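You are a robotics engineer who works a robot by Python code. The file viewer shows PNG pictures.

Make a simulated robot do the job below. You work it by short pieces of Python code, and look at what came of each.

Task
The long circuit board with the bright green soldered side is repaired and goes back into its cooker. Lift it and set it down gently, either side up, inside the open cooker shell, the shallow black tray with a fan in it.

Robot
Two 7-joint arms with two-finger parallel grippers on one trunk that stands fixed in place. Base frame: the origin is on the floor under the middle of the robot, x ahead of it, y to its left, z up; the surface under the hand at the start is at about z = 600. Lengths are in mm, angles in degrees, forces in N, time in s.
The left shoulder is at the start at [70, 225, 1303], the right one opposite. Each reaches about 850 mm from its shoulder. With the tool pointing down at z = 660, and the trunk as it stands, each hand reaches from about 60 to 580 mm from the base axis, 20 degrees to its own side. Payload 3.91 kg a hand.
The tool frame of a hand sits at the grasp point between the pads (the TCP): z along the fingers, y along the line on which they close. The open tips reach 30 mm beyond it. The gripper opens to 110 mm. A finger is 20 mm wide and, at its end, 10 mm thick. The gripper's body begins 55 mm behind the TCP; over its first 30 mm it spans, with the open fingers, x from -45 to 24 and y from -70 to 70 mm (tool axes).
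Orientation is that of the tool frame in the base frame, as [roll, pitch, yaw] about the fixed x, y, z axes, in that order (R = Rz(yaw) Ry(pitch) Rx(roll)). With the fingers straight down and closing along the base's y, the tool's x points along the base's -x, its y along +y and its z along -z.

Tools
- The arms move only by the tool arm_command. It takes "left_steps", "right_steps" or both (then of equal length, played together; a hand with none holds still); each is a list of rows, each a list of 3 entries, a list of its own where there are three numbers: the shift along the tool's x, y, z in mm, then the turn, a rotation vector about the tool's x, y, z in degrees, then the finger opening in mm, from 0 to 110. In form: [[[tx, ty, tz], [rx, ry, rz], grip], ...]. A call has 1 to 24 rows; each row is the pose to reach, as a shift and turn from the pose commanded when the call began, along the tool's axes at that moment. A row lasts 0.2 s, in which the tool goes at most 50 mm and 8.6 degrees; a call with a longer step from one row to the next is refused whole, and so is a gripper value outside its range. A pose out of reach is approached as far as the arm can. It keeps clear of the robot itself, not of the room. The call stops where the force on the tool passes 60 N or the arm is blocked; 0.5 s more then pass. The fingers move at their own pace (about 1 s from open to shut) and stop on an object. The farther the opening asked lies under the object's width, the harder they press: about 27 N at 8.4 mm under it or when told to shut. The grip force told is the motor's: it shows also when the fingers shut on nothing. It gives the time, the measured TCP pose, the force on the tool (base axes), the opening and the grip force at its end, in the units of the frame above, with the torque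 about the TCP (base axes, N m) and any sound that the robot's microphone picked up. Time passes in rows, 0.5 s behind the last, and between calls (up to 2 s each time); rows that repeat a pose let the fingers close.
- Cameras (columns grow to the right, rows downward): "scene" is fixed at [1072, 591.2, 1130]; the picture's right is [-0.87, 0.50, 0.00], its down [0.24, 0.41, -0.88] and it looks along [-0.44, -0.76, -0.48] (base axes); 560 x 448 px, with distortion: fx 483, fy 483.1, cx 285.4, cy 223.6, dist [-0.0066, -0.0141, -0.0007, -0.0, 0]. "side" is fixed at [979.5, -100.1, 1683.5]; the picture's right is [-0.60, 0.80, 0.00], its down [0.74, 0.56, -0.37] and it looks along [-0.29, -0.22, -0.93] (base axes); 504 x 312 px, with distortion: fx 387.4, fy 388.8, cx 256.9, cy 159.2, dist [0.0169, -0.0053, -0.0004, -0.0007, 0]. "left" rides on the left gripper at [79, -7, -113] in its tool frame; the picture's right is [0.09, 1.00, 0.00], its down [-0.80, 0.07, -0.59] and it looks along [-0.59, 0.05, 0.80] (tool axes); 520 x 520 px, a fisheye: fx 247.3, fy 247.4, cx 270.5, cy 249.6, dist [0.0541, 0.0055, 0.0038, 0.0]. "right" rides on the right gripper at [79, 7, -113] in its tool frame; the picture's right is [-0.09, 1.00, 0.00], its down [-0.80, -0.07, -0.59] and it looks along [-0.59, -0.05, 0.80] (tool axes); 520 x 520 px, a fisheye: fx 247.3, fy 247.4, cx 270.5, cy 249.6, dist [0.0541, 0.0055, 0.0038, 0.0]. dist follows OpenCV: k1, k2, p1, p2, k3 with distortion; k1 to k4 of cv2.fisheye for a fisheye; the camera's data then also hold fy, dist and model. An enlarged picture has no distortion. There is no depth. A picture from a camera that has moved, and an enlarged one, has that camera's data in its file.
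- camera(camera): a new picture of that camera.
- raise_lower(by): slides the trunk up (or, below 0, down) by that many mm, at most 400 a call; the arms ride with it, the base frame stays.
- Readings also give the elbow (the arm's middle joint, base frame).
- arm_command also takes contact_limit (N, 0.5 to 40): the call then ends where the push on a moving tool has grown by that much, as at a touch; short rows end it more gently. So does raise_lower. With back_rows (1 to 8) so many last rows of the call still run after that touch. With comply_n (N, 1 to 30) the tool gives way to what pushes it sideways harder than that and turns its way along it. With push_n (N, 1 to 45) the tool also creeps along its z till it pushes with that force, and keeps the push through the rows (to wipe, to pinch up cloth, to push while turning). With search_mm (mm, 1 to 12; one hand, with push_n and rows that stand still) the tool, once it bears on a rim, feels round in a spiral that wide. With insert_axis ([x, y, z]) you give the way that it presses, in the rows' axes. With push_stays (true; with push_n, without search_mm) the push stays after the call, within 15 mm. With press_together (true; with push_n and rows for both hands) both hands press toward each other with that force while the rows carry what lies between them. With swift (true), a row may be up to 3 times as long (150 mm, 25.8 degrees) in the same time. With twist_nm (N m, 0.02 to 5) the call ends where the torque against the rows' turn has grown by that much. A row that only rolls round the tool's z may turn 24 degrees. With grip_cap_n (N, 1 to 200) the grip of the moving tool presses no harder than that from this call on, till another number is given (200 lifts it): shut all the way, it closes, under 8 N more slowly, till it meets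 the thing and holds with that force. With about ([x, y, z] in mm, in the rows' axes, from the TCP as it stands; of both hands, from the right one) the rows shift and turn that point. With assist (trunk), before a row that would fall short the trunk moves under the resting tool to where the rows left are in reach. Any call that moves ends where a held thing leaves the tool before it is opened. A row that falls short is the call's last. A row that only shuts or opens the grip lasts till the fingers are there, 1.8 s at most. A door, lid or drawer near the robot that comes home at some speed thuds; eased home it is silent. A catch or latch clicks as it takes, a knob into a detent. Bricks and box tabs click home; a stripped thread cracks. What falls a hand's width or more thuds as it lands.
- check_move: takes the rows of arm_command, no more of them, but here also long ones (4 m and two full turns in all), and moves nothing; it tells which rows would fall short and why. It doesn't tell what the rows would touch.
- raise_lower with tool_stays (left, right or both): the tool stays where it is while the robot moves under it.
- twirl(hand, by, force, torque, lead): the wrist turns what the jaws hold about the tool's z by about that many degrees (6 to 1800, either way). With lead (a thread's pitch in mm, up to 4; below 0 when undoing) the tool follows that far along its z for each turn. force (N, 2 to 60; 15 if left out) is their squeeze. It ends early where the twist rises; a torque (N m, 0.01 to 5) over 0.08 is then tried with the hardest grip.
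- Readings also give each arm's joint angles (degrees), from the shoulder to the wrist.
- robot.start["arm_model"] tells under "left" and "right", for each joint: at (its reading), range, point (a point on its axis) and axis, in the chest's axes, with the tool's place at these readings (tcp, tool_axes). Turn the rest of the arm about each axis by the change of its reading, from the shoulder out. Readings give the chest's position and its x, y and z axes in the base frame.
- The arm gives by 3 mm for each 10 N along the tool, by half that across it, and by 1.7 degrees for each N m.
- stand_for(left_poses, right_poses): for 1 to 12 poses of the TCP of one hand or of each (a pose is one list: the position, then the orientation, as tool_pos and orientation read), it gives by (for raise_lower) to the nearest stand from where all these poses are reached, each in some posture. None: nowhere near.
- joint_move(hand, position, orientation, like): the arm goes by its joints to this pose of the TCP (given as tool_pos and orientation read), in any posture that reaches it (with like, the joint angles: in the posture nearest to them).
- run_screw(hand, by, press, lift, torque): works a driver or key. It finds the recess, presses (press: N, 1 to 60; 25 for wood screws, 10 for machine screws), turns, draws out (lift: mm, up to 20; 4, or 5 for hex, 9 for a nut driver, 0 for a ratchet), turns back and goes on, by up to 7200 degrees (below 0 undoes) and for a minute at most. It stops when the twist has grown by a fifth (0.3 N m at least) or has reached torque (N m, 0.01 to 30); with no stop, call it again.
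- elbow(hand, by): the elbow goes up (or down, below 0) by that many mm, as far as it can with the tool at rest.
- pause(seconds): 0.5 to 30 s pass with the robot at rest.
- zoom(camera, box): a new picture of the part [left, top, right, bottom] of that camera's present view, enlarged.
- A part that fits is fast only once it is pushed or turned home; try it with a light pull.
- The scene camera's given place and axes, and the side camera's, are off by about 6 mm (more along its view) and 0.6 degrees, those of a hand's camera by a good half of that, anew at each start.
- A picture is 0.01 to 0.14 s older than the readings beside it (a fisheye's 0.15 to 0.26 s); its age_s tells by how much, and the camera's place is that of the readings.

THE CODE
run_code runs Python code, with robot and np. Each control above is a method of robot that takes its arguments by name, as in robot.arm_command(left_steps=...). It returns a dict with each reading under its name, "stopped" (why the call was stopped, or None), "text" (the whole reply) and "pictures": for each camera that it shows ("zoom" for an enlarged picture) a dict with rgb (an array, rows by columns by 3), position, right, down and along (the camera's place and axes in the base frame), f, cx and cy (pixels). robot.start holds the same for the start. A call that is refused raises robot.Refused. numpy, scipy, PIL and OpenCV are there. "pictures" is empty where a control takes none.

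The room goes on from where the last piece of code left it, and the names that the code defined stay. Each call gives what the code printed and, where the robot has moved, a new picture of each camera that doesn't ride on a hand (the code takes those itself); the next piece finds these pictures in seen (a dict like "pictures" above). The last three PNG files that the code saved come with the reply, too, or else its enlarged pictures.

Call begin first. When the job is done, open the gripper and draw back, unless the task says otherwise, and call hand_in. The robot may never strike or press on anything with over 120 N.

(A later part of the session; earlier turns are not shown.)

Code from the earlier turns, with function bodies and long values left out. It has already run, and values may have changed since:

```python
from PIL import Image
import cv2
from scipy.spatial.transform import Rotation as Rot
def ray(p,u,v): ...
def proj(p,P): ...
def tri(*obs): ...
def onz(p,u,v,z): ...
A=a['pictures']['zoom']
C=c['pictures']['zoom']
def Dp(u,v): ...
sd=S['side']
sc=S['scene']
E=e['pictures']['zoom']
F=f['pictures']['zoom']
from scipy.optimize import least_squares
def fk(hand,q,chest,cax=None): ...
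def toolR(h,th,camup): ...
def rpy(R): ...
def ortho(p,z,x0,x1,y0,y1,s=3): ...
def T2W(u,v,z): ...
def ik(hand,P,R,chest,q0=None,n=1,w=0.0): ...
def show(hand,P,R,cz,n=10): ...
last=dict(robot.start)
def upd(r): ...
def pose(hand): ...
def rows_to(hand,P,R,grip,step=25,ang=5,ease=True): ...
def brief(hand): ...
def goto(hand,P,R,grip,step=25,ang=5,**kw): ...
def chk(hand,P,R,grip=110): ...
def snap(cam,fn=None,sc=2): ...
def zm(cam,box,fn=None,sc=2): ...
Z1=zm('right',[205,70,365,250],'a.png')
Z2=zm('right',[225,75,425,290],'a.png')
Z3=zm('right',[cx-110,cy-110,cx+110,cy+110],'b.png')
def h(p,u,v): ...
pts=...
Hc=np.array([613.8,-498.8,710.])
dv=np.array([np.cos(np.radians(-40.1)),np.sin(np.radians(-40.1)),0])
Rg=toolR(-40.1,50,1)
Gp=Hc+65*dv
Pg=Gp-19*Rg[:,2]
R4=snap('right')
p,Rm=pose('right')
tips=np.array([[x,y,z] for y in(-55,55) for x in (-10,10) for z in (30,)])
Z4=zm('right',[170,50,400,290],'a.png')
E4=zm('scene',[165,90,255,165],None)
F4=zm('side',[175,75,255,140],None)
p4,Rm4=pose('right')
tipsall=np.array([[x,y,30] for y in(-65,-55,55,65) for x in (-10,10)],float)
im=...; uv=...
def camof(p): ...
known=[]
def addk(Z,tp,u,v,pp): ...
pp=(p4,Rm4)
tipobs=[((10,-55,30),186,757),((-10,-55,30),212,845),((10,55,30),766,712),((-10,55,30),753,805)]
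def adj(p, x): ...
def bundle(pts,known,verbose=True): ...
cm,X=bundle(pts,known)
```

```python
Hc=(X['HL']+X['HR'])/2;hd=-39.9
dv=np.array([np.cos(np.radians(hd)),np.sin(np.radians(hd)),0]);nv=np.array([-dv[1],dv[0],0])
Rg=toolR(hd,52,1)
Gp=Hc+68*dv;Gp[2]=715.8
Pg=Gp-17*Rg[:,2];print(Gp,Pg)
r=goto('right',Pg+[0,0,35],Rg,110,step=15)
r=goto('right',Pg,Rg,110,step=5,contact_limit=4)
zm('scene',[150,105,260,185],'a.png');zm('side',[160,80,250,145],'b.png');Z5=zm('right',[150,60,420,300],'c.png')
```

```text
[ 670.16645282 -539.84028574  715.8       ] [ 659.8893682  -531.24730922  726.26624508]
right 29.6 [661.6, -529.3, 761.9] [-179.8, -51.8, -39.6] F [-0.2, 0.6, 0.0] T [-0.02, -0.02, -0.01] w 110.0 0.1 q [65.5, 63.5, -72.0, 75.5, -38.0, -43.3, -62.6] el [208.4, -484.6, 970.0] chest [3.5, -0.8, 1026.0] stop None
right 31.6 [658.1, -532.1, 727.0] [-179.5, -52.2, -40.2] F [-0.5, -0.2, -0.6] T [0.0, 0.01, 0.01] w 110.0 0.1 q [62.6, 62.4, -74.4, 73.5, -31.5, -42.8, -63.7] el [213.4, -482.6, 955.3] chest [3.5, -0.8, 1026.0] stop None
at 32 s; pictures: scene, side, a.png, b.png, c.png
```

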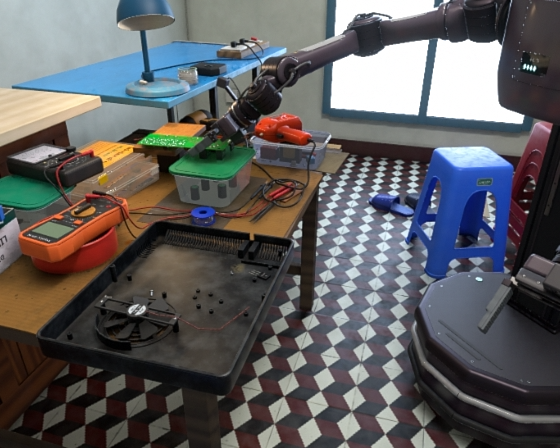

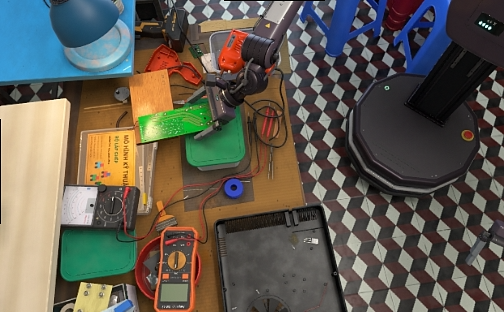

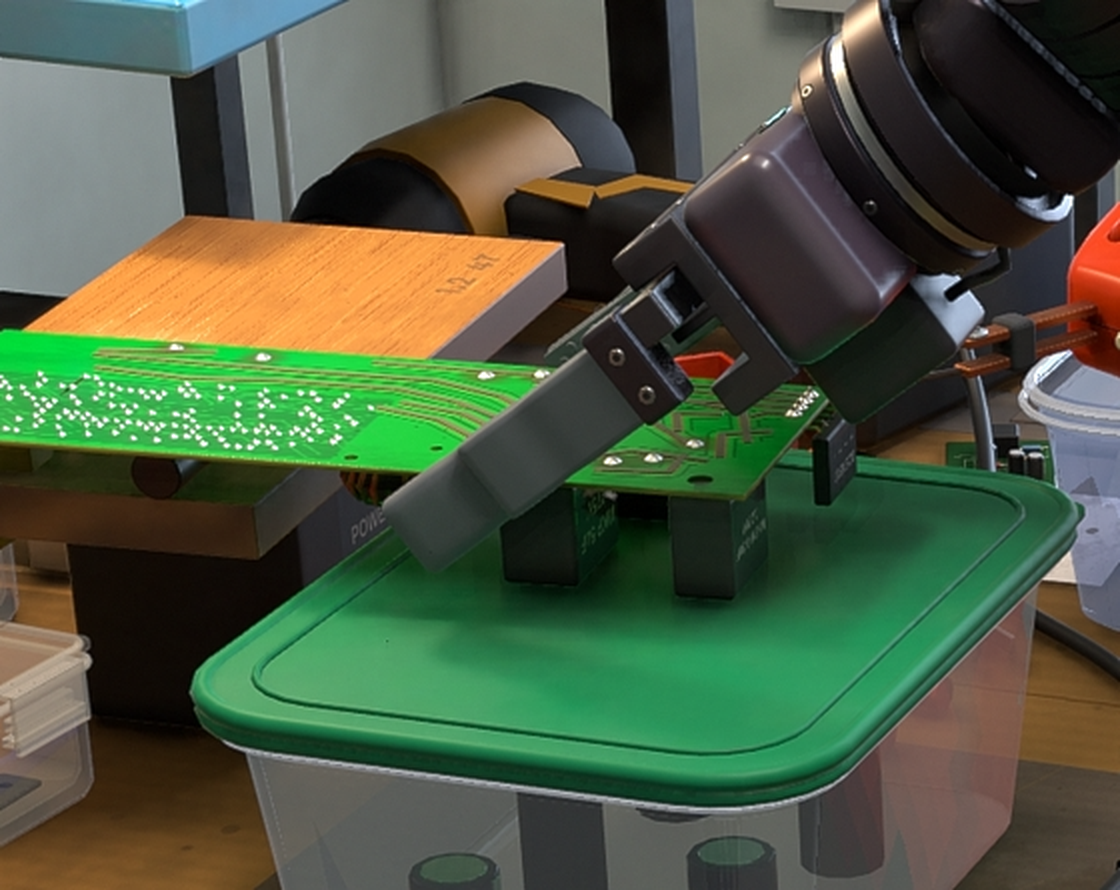

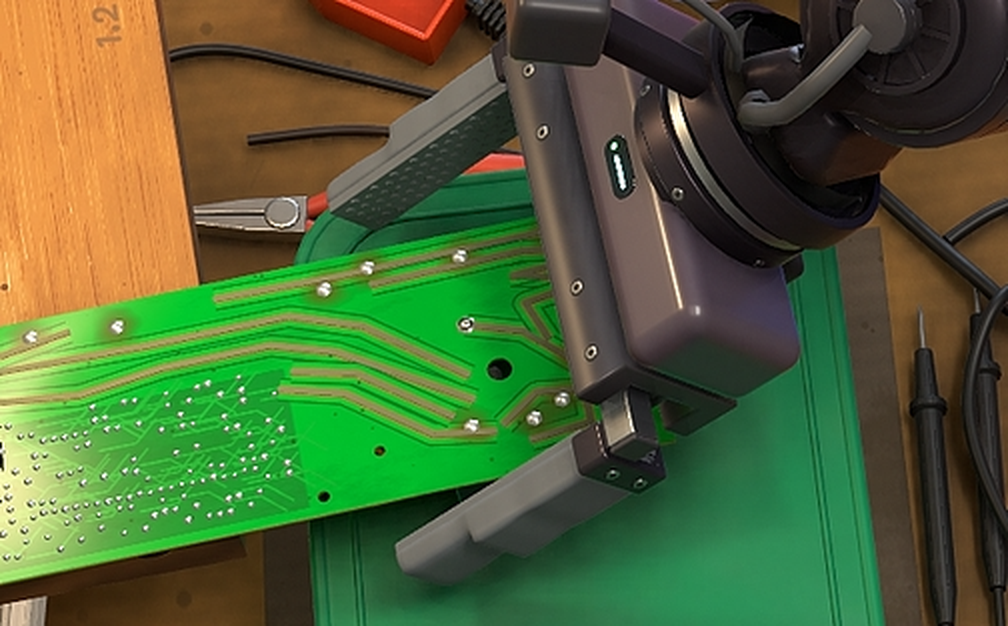

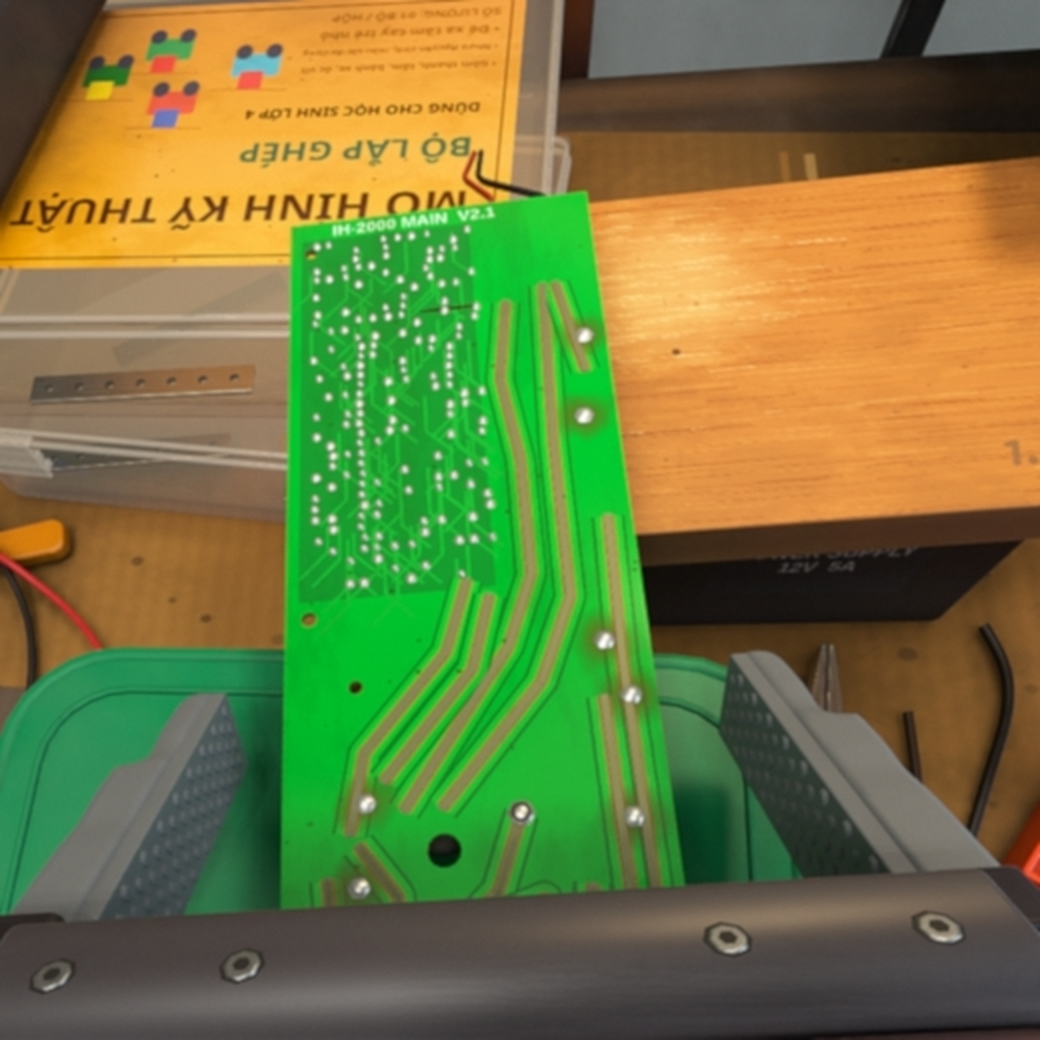

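```python
r=upd(robot.arm_command(right_steps=[[[0,-1,0],[0,0,0],102],[[0,-2,0],[0,0,0],96],[[0,-2,0],[0,0,0],90],[[0,-2,0],[0,0,0],90]]));brief('right')
r=upd(robot.pause(seconds=2));brief('right');F0=np.array(r['right_contact_force']);T0=np.array(r['right_torque'])
zm('scene',[165,125,245,180],'a.png');Z5=zm('right',[190,130,370,300],'c.png')
```

```text
right 32.9 [660.0, -531.2, 726.3] [-179.6, -52.1, -40.2] F [-0.1, -0.6, -0.6] T [-0.01, 0.0, 0.02] w 90.0 0.1 q [62.8, 61.9, -74.3, 73.0, -31.9, -42.7, -63.7] el [213.9, -484.1, 957.4] chest [3.5, -0.7, 1026.0] stop None
right 34.9 [659.9, -531.2, 726.3] [-179.6, -52.1, -40.2] F [0.4, 0.2, 0.7] T [-0.04, -0.02, 0.02] w 90.0 0.2 q [62.7, 61.9, -74.3, 73.0, -31.9, -42.7, -63.7] el [213.9, -484.1, 957.4] chest [3.5, -0.7, 1026.0] stop None
at 35 s; pictures: scene, side, a.png, c.png
```

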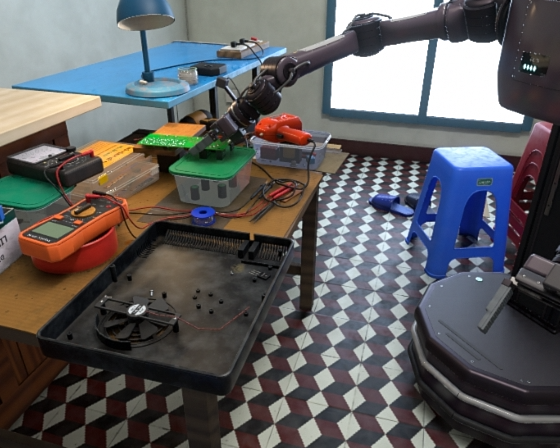

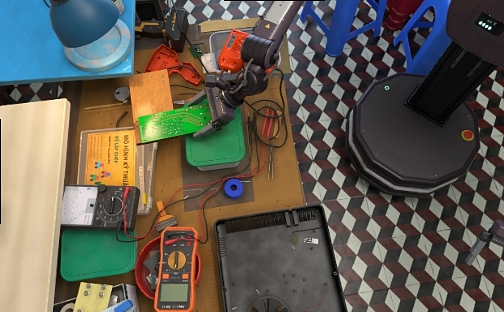

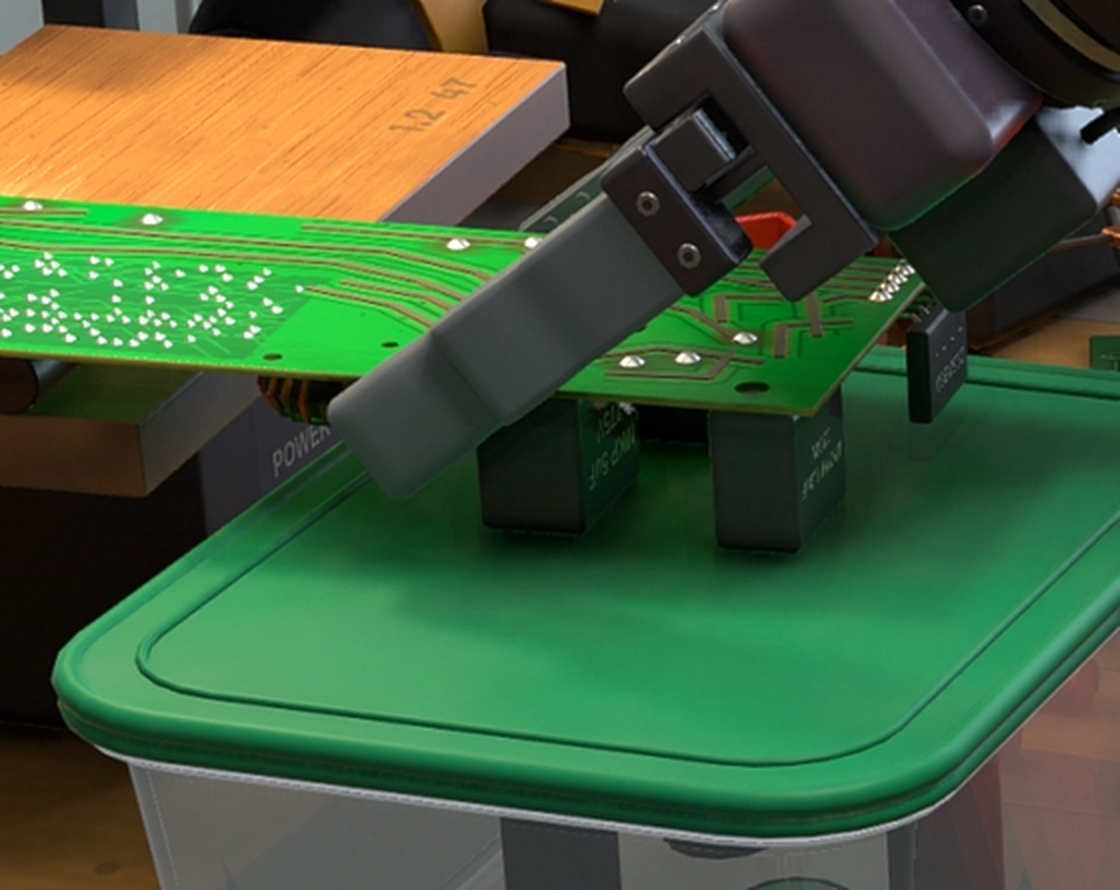

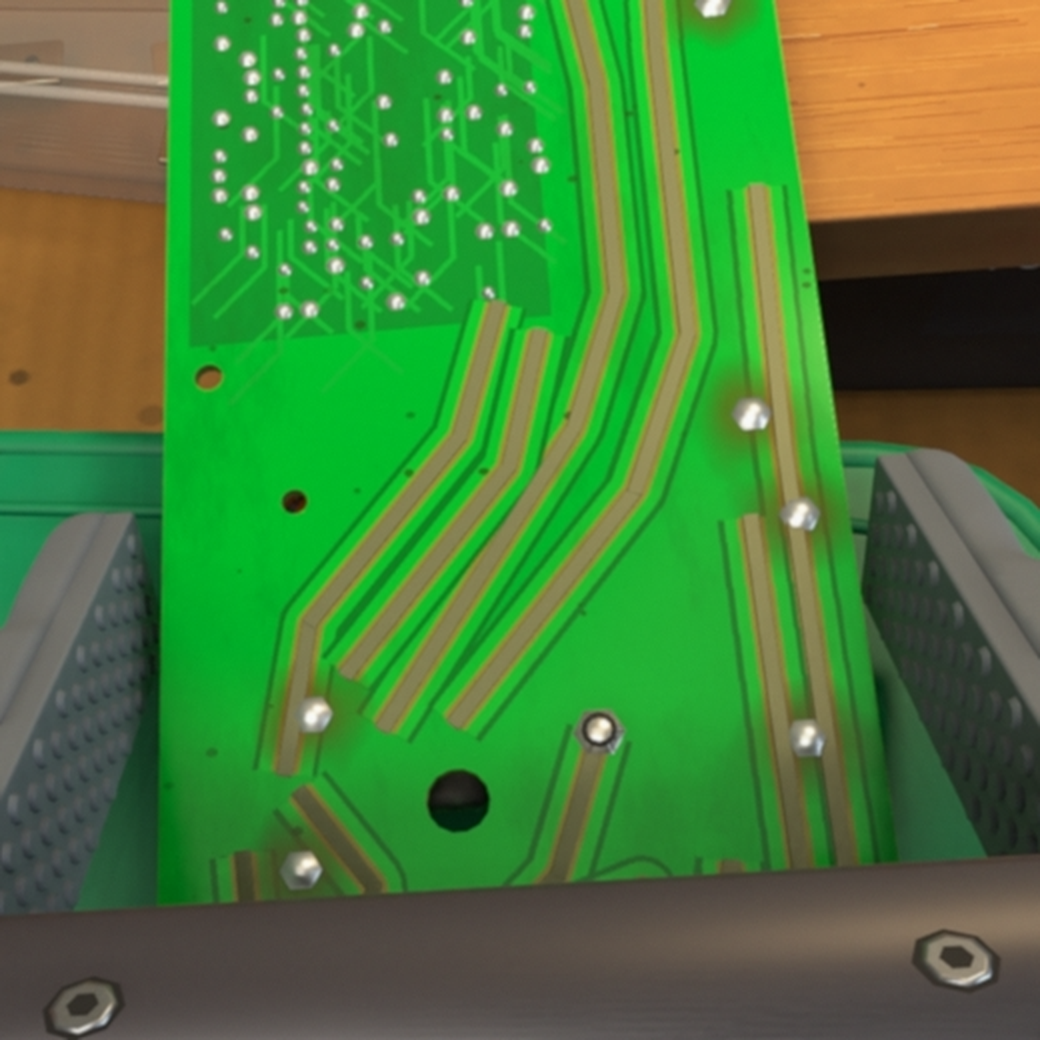

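```python
z0=[[0,0,0],[0,0,0]]
r=upd(robot.arm_command(right_steps=[z0+[86],z0+[82],z0+[78],z0+[70],z0+[66],z0+[66]],grip_cap_n=24));brief('right')
pG,RG=pose('right')
Z6=zm('right',[150,60,420,300],'b.png')
if 76<last['right_width']<85:
    r=goto('right',pG+[0,0,12],RG,66,step=3)
    r=upd(robot.pause(seconds=2));brief('right')
zm('scene',[130,115,250,180],'a.png');Z7=zm('right',[150,60,420,300],'c.png')
```

```text
right 36.8 [659.9, -531.1, 725.9] [-179.7, -52.2, -40.1] F [-1.1, 0.8, 0.5] T [-0.07, -0.06, -0.01] w 81.7 20.6 q [62.7, 61.9, -74.4, 73.0, -31.6, -42.8, -63.8] el [213.9, -484.1, 957.4] chest [3.4, -0.7, 1026.0] stop None
right 38.1 [660.3, -530.4, 739.2] [-179.6, -51.9, -40.2] F [0.0, 0.0, -2.5] T [0.0, 0.06, -0.04] w 81.7 21.4 q [65.0, 62.6, -75.6, 73.8, -33.8, -42.6, -62.3] el [211.2, -482.2, 965.5] chest [3.0, -1.0, 1026.9] stop None
right 40.1 [660.4, -530.2, 738.8] [-179.7, -52.0, -40.1] F [0.0, -0.8, -1.7] T [0.03, 0.02, 0.02] w 81.7 21.1 q [64.9, 62.6, -75.6, 73.8, -33.8, -42.6, -62.4] el [211.2, -482.2, 965.5] chest [3.0, -1.0, 1026.8] stop None
at 40 s; pictures: scene, side, b.png, a.png, c.png
```

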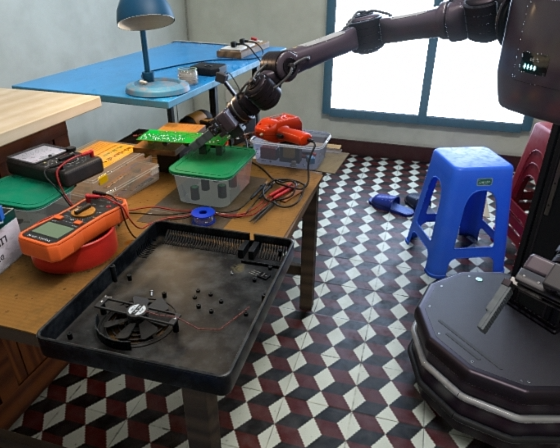

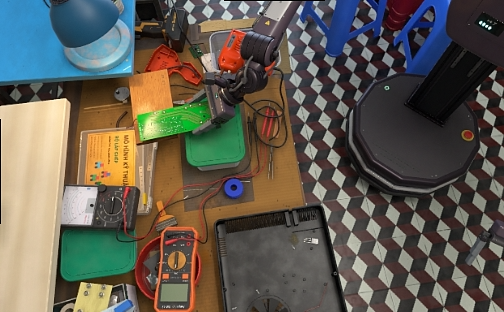

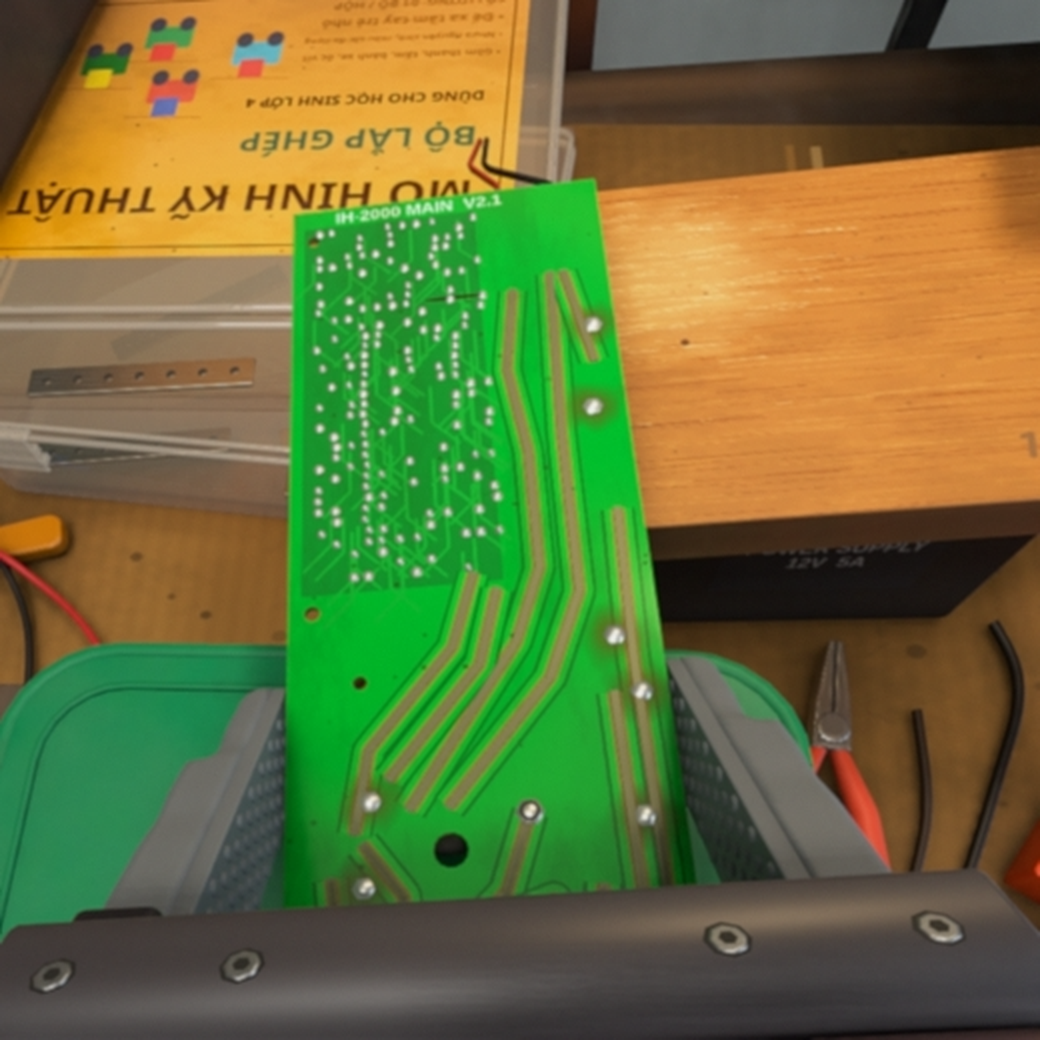

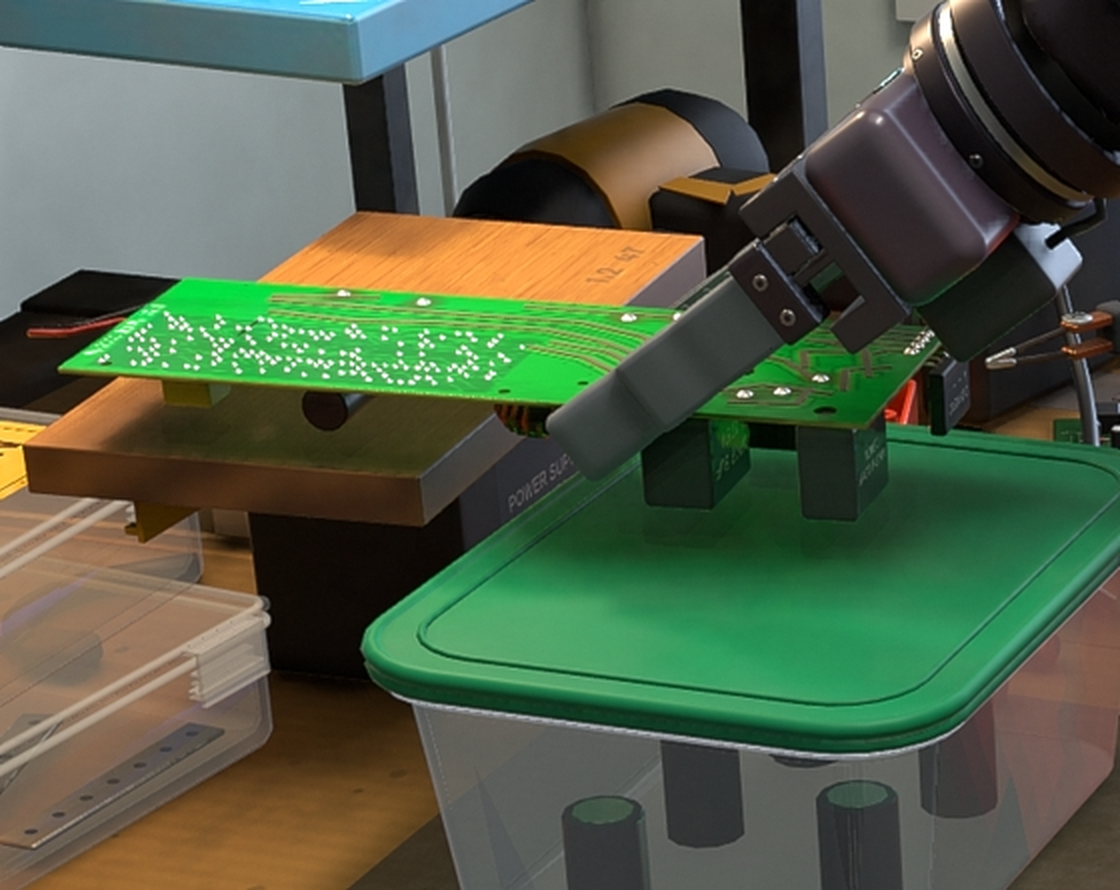

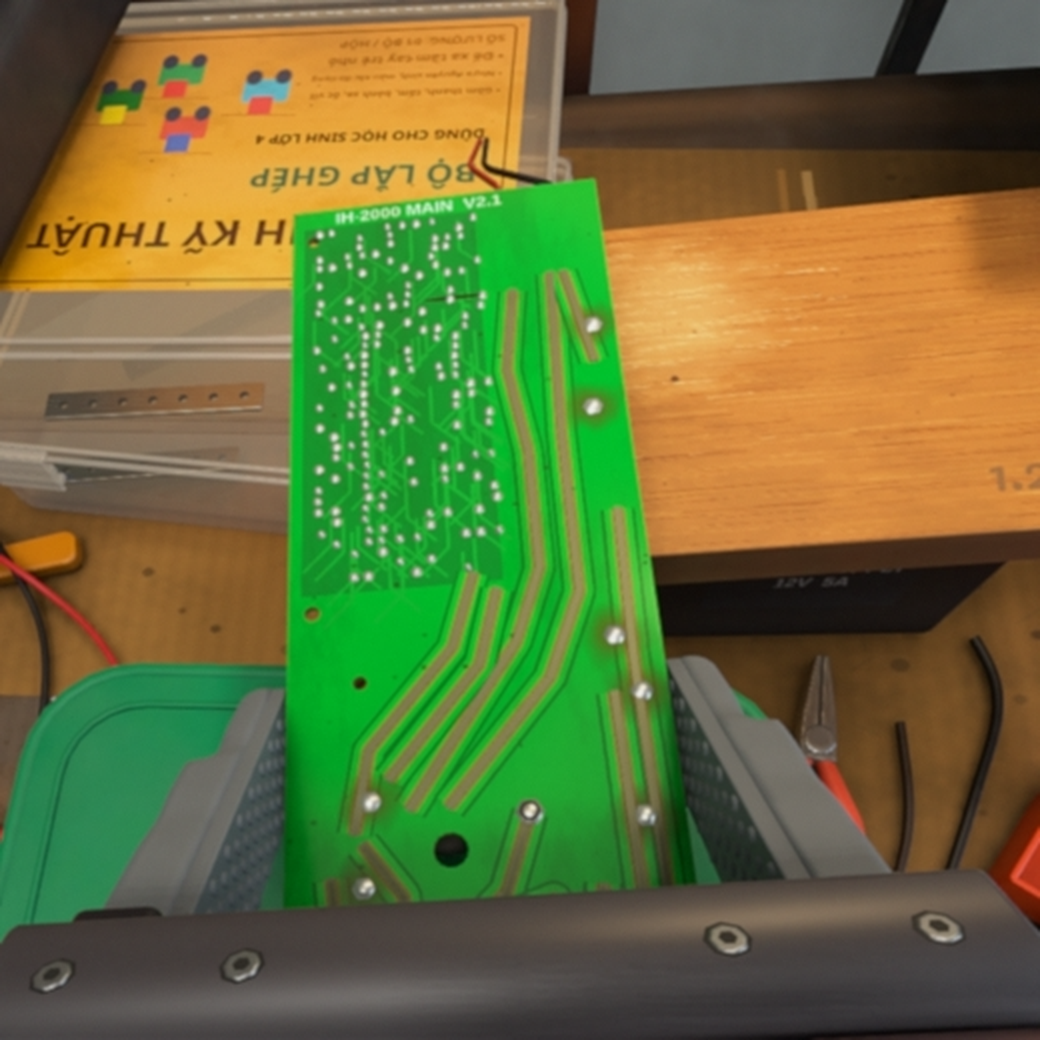

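```python
GR=66
r=goto('right',pG+[0,0,95],RG,GR,step=10)
chk('right',[660,-190,810],toolR(-33,52,1),GR)
r=goto('right',[660,-190,810],toolR(-33,52,1),GR,step=16)
print(r['text'])
R8=snap('right','a.png')
Z8=zm('right',[150,60,420,300],'b.png')
```

```text
right 42.4 [660.1, -530.4, 820.2] [-179.6, -52.3, -40.1] F [0.2, -0.1, -1.9] T [0.05, 0.0, 0.01] w 81.7 20.8 q [70.6, 65.1, -69.0, 78.2, -47.4, -44.6, -60.0] el [208.7, -488.5, 986.2] chest [3.1, -1.1, 1026.8] stop None
every row is in reach
right 47.3 [661.1, -190.1, 810.6] [179.8, -52.2, -33.3] F [0.0, 0.2, -2.4] T [0.04, -0.01, -0.02] w 81.7 21.5 q [89.7, 24.5, -93.7, 79.7, -84.2, -51.9, -2.5] el [350.8, -332.2, 1025.2] chest [3.2, 0.2, 1025.3] stop None
t: 47.3
left_tool_pos: [521.7, 321.1, 680.1]
left_orientation: [-179.9, 49.9, -170.3]
left_contact_force: [-0.1, 0.0, 0.4]
left_torque: [-0.01, 0.0, -0.03]
left_width: 109.8
left_finger_force: 0.0
left_joint angles: [-13.1, 40.6, -4.1, 116.5, -12.5, -51.3, 54.1]
left_elbow: [38.8, 417.6, 799.7]
right_tool_pos: [661.1, -190.1, 810.6]
right_orientation: [179.8, -52.2, -33.3]
right_contact_force: [0.0, 0.2, -2.4]
right_torque: [0.04, -0.01, -0.02]
right_width: 81.7
right_finger_force: 21.5
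right_joint angles: [89.7, 24.5, -93.7, 79.7, -84.2, -51.9, -2.5]
right_elbow: [350.8, -332.2, 1025.2]
right joints allow a turn about the tool's z of: [170.0, -190.0]
trunk travel left (down, up): [-521.0, 419.0]
chest position: [3.2, 0.2, 1025.3]
chest axes: [[1.0, -0.0001, -0.0038], [0.0001, 1.0, -0.0007], [0.0038, 0.0007, 1.0]]
at 47 s; pictures: scene, side, a.png, b.png
```

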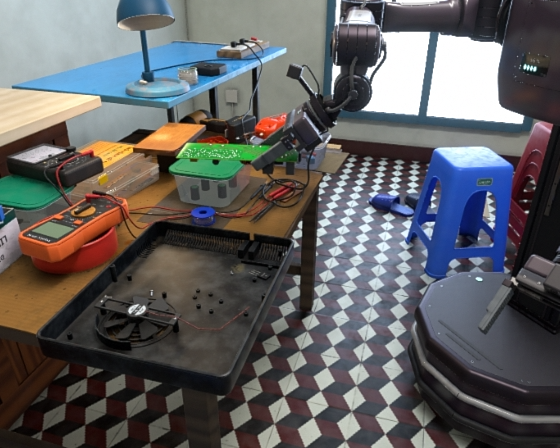

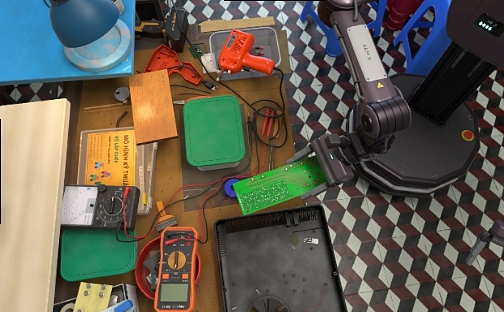

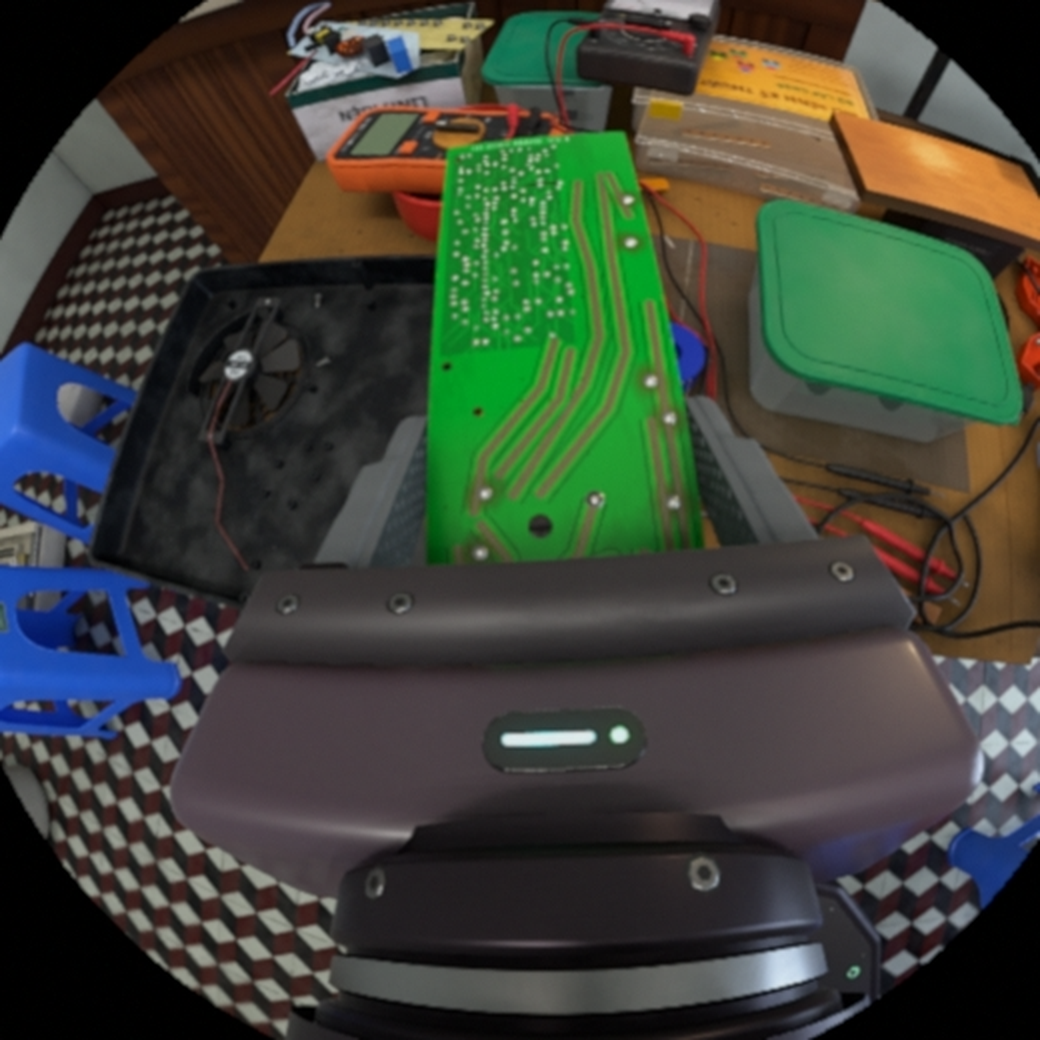

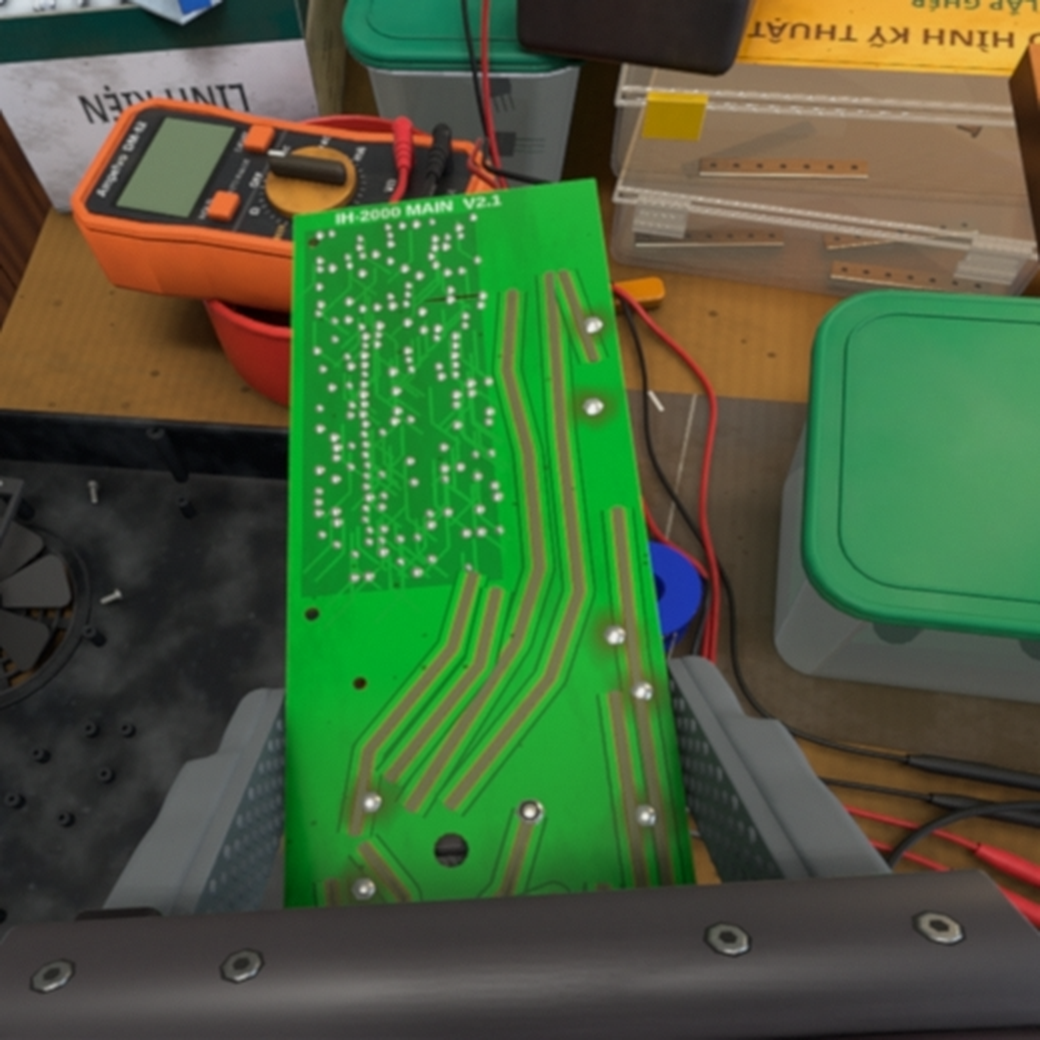

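```python
RL=toolR(-50,85,0)
chk('left',[590,10,730],RL)
print(robot.check_move(left_steps=rows_to('left',[590,10,730],RL,110,30,6)[:24])['text'])
```

```text
every row is in reach
every row is in reach
at 47 s; pictures: scene, side
```

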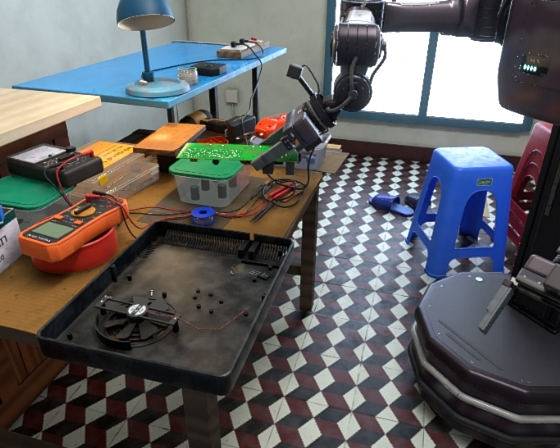

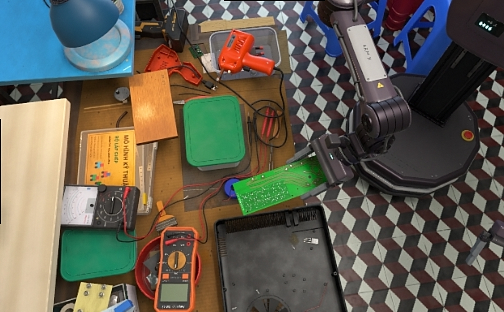

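```python
r=goto('left',[590,10,730],RL,110,step=30,ang=6)
brief('right')
L1=snap('left','a.png')
p,Rm=pose('right')
ctr=p+17*Rm[:,2]+np.array([35,-23,-12])
u,v=proj(L1,ctr)[0];print(u,v)
ZL1=zm('left',[u-65,v-65,u+65,v+65],'b.png')
```

```text
left 50.9 [593.1, 8.1, 729.4] [-177.4, 84.8, 132.7] F [-0.9, -0.2, -1.0] T [0.02, -0.01, 0.0] w 109.8 0.1 q [16.5, 24.6, -32.4, 90.9, -21.3, 3.6, 28.2] el [161.5, 341.1, 761.9] chest [5.1, -1.1, 1026.2] stop None
right 50.9 [662.2, -190.2, 810.7] [179.9, -52.2, -33.3] F [0.4, 0.2, -2.1] T [0.02, 0.04, -0.02] w 81.7 21.0 q [89.6, 24.6, -93.6, 79.9, -84.2, -52.1, -2.4] el [353.8, -331.4, 1024.2] chest [5.1, -1.1, 1026.2] stop None
229.01219121198824 192.46376969747047
at 51 s; pictures: scene, side, a.png, b.png
```

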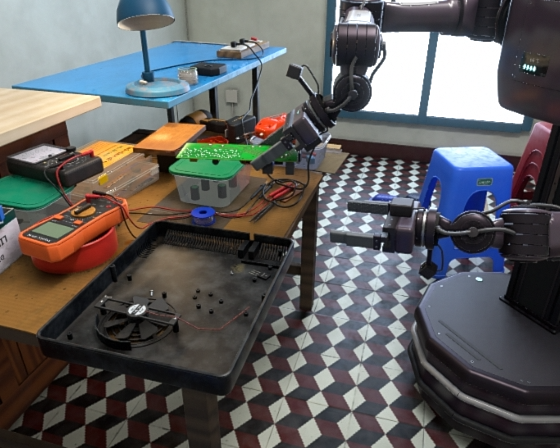

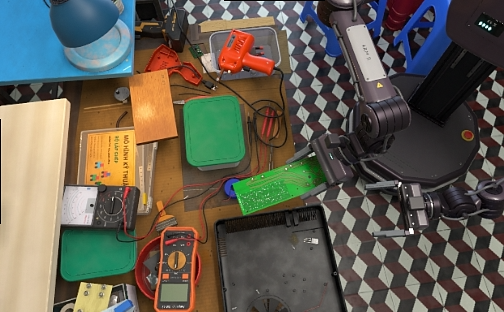

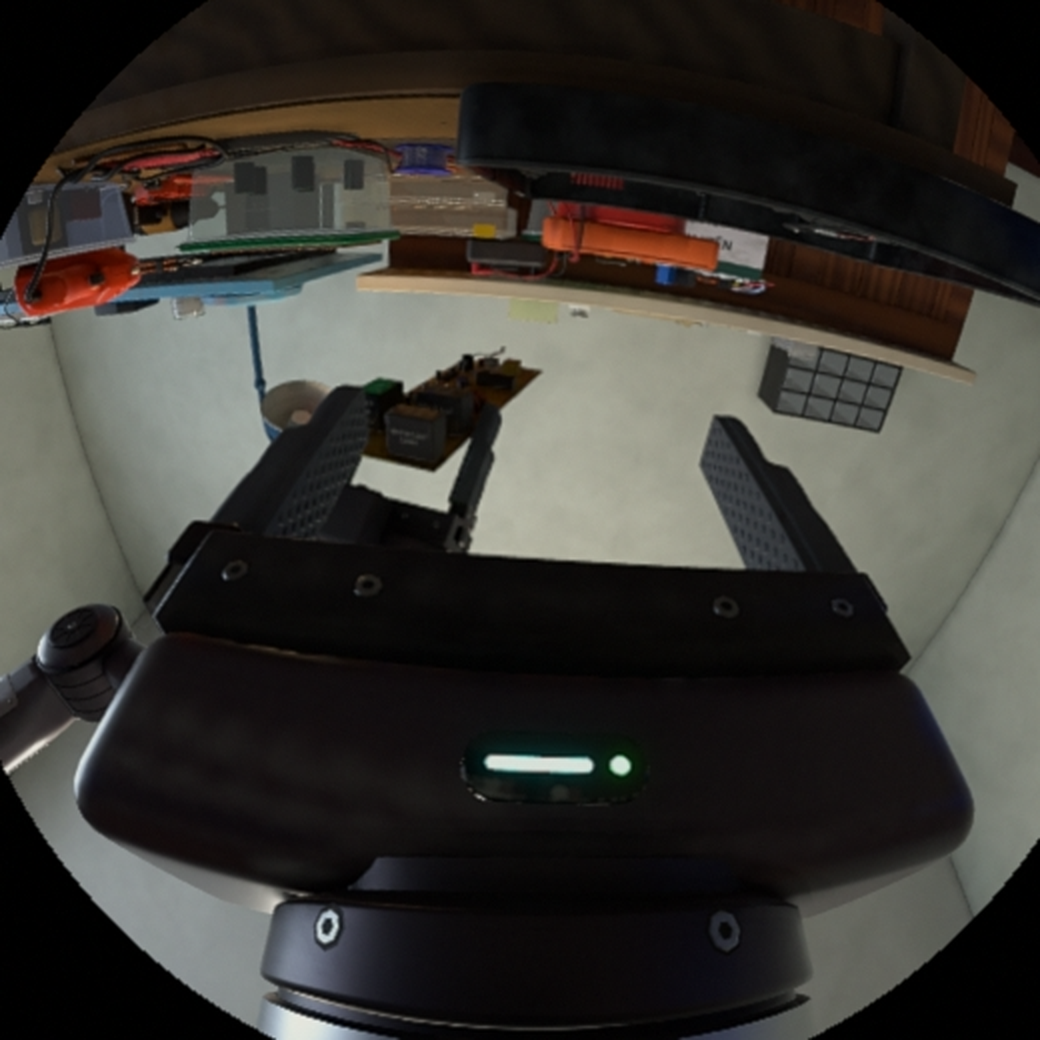

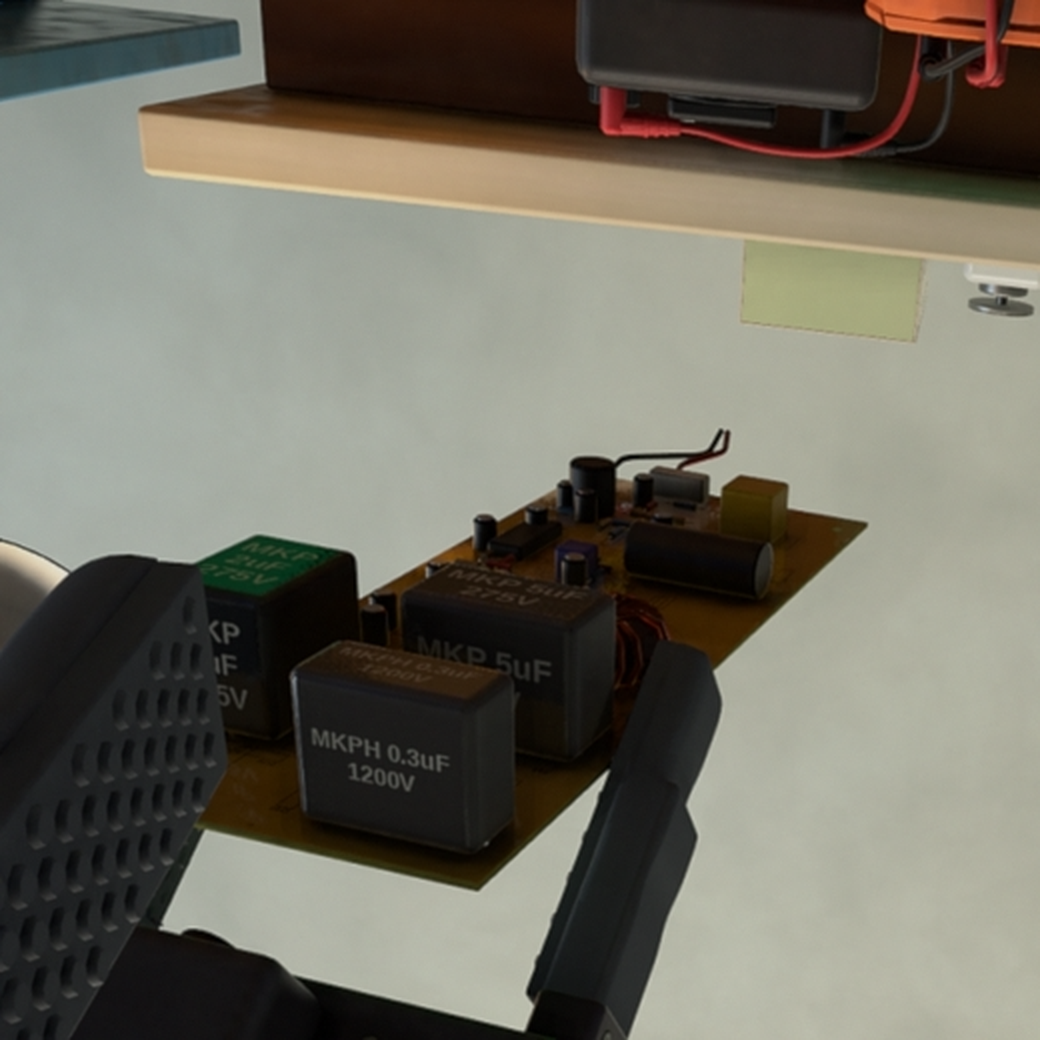

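```python
RL2=toolR(-85,85,0)
chk('left',[690,20,760],RL2)
r=goto('left',[690,20,760],RL2,110,step=25,ang=6)
brief('right')
L2=snap('left')
u,v=proj(L2,ctr)[0];print(u,v)
ZL2=zm('left',[u-85,v-85,u+85,v+85],'b.png')
im=(255*(ZL2['rgb']/255.)**0.6).astype(np.uint8);Image.fromarray(im).resize((1040,1040),Image.LANCZOS).save('b.png')
```

```text
every row is in reach
left 52.6 [691.3, 21.4, 761.3] [176.6, 84.9, 91.5] F [0.8, -0.4, -0.2] T [-0.01, 0.01, -0.02] w 109.8 0.2 q [71.0, 5.5, -84.6, 12.1, -34.6, 74.7, 36.7] el [355.9, 234.7, 930.9] chest [5.0, -0.0, 1026.7] stop None
right 52.6 [662.2, -189.9, 810.9] [179.9, -52.2, -33.2] F [-0.6, 0.6, -1.5] T [0.03, 0.05, 0.01] w 81.7 21.3 q [89.6, 24.6, -93.6, 80.1, -84.5, -52.1, -2.1] el [352.8, -330.3, 1021.6] chest [5.0, -0.0, 1026.7] stop None
266.06759886657267 175.9016321028764
at 53 s; pictures: scene, side, b.png
```

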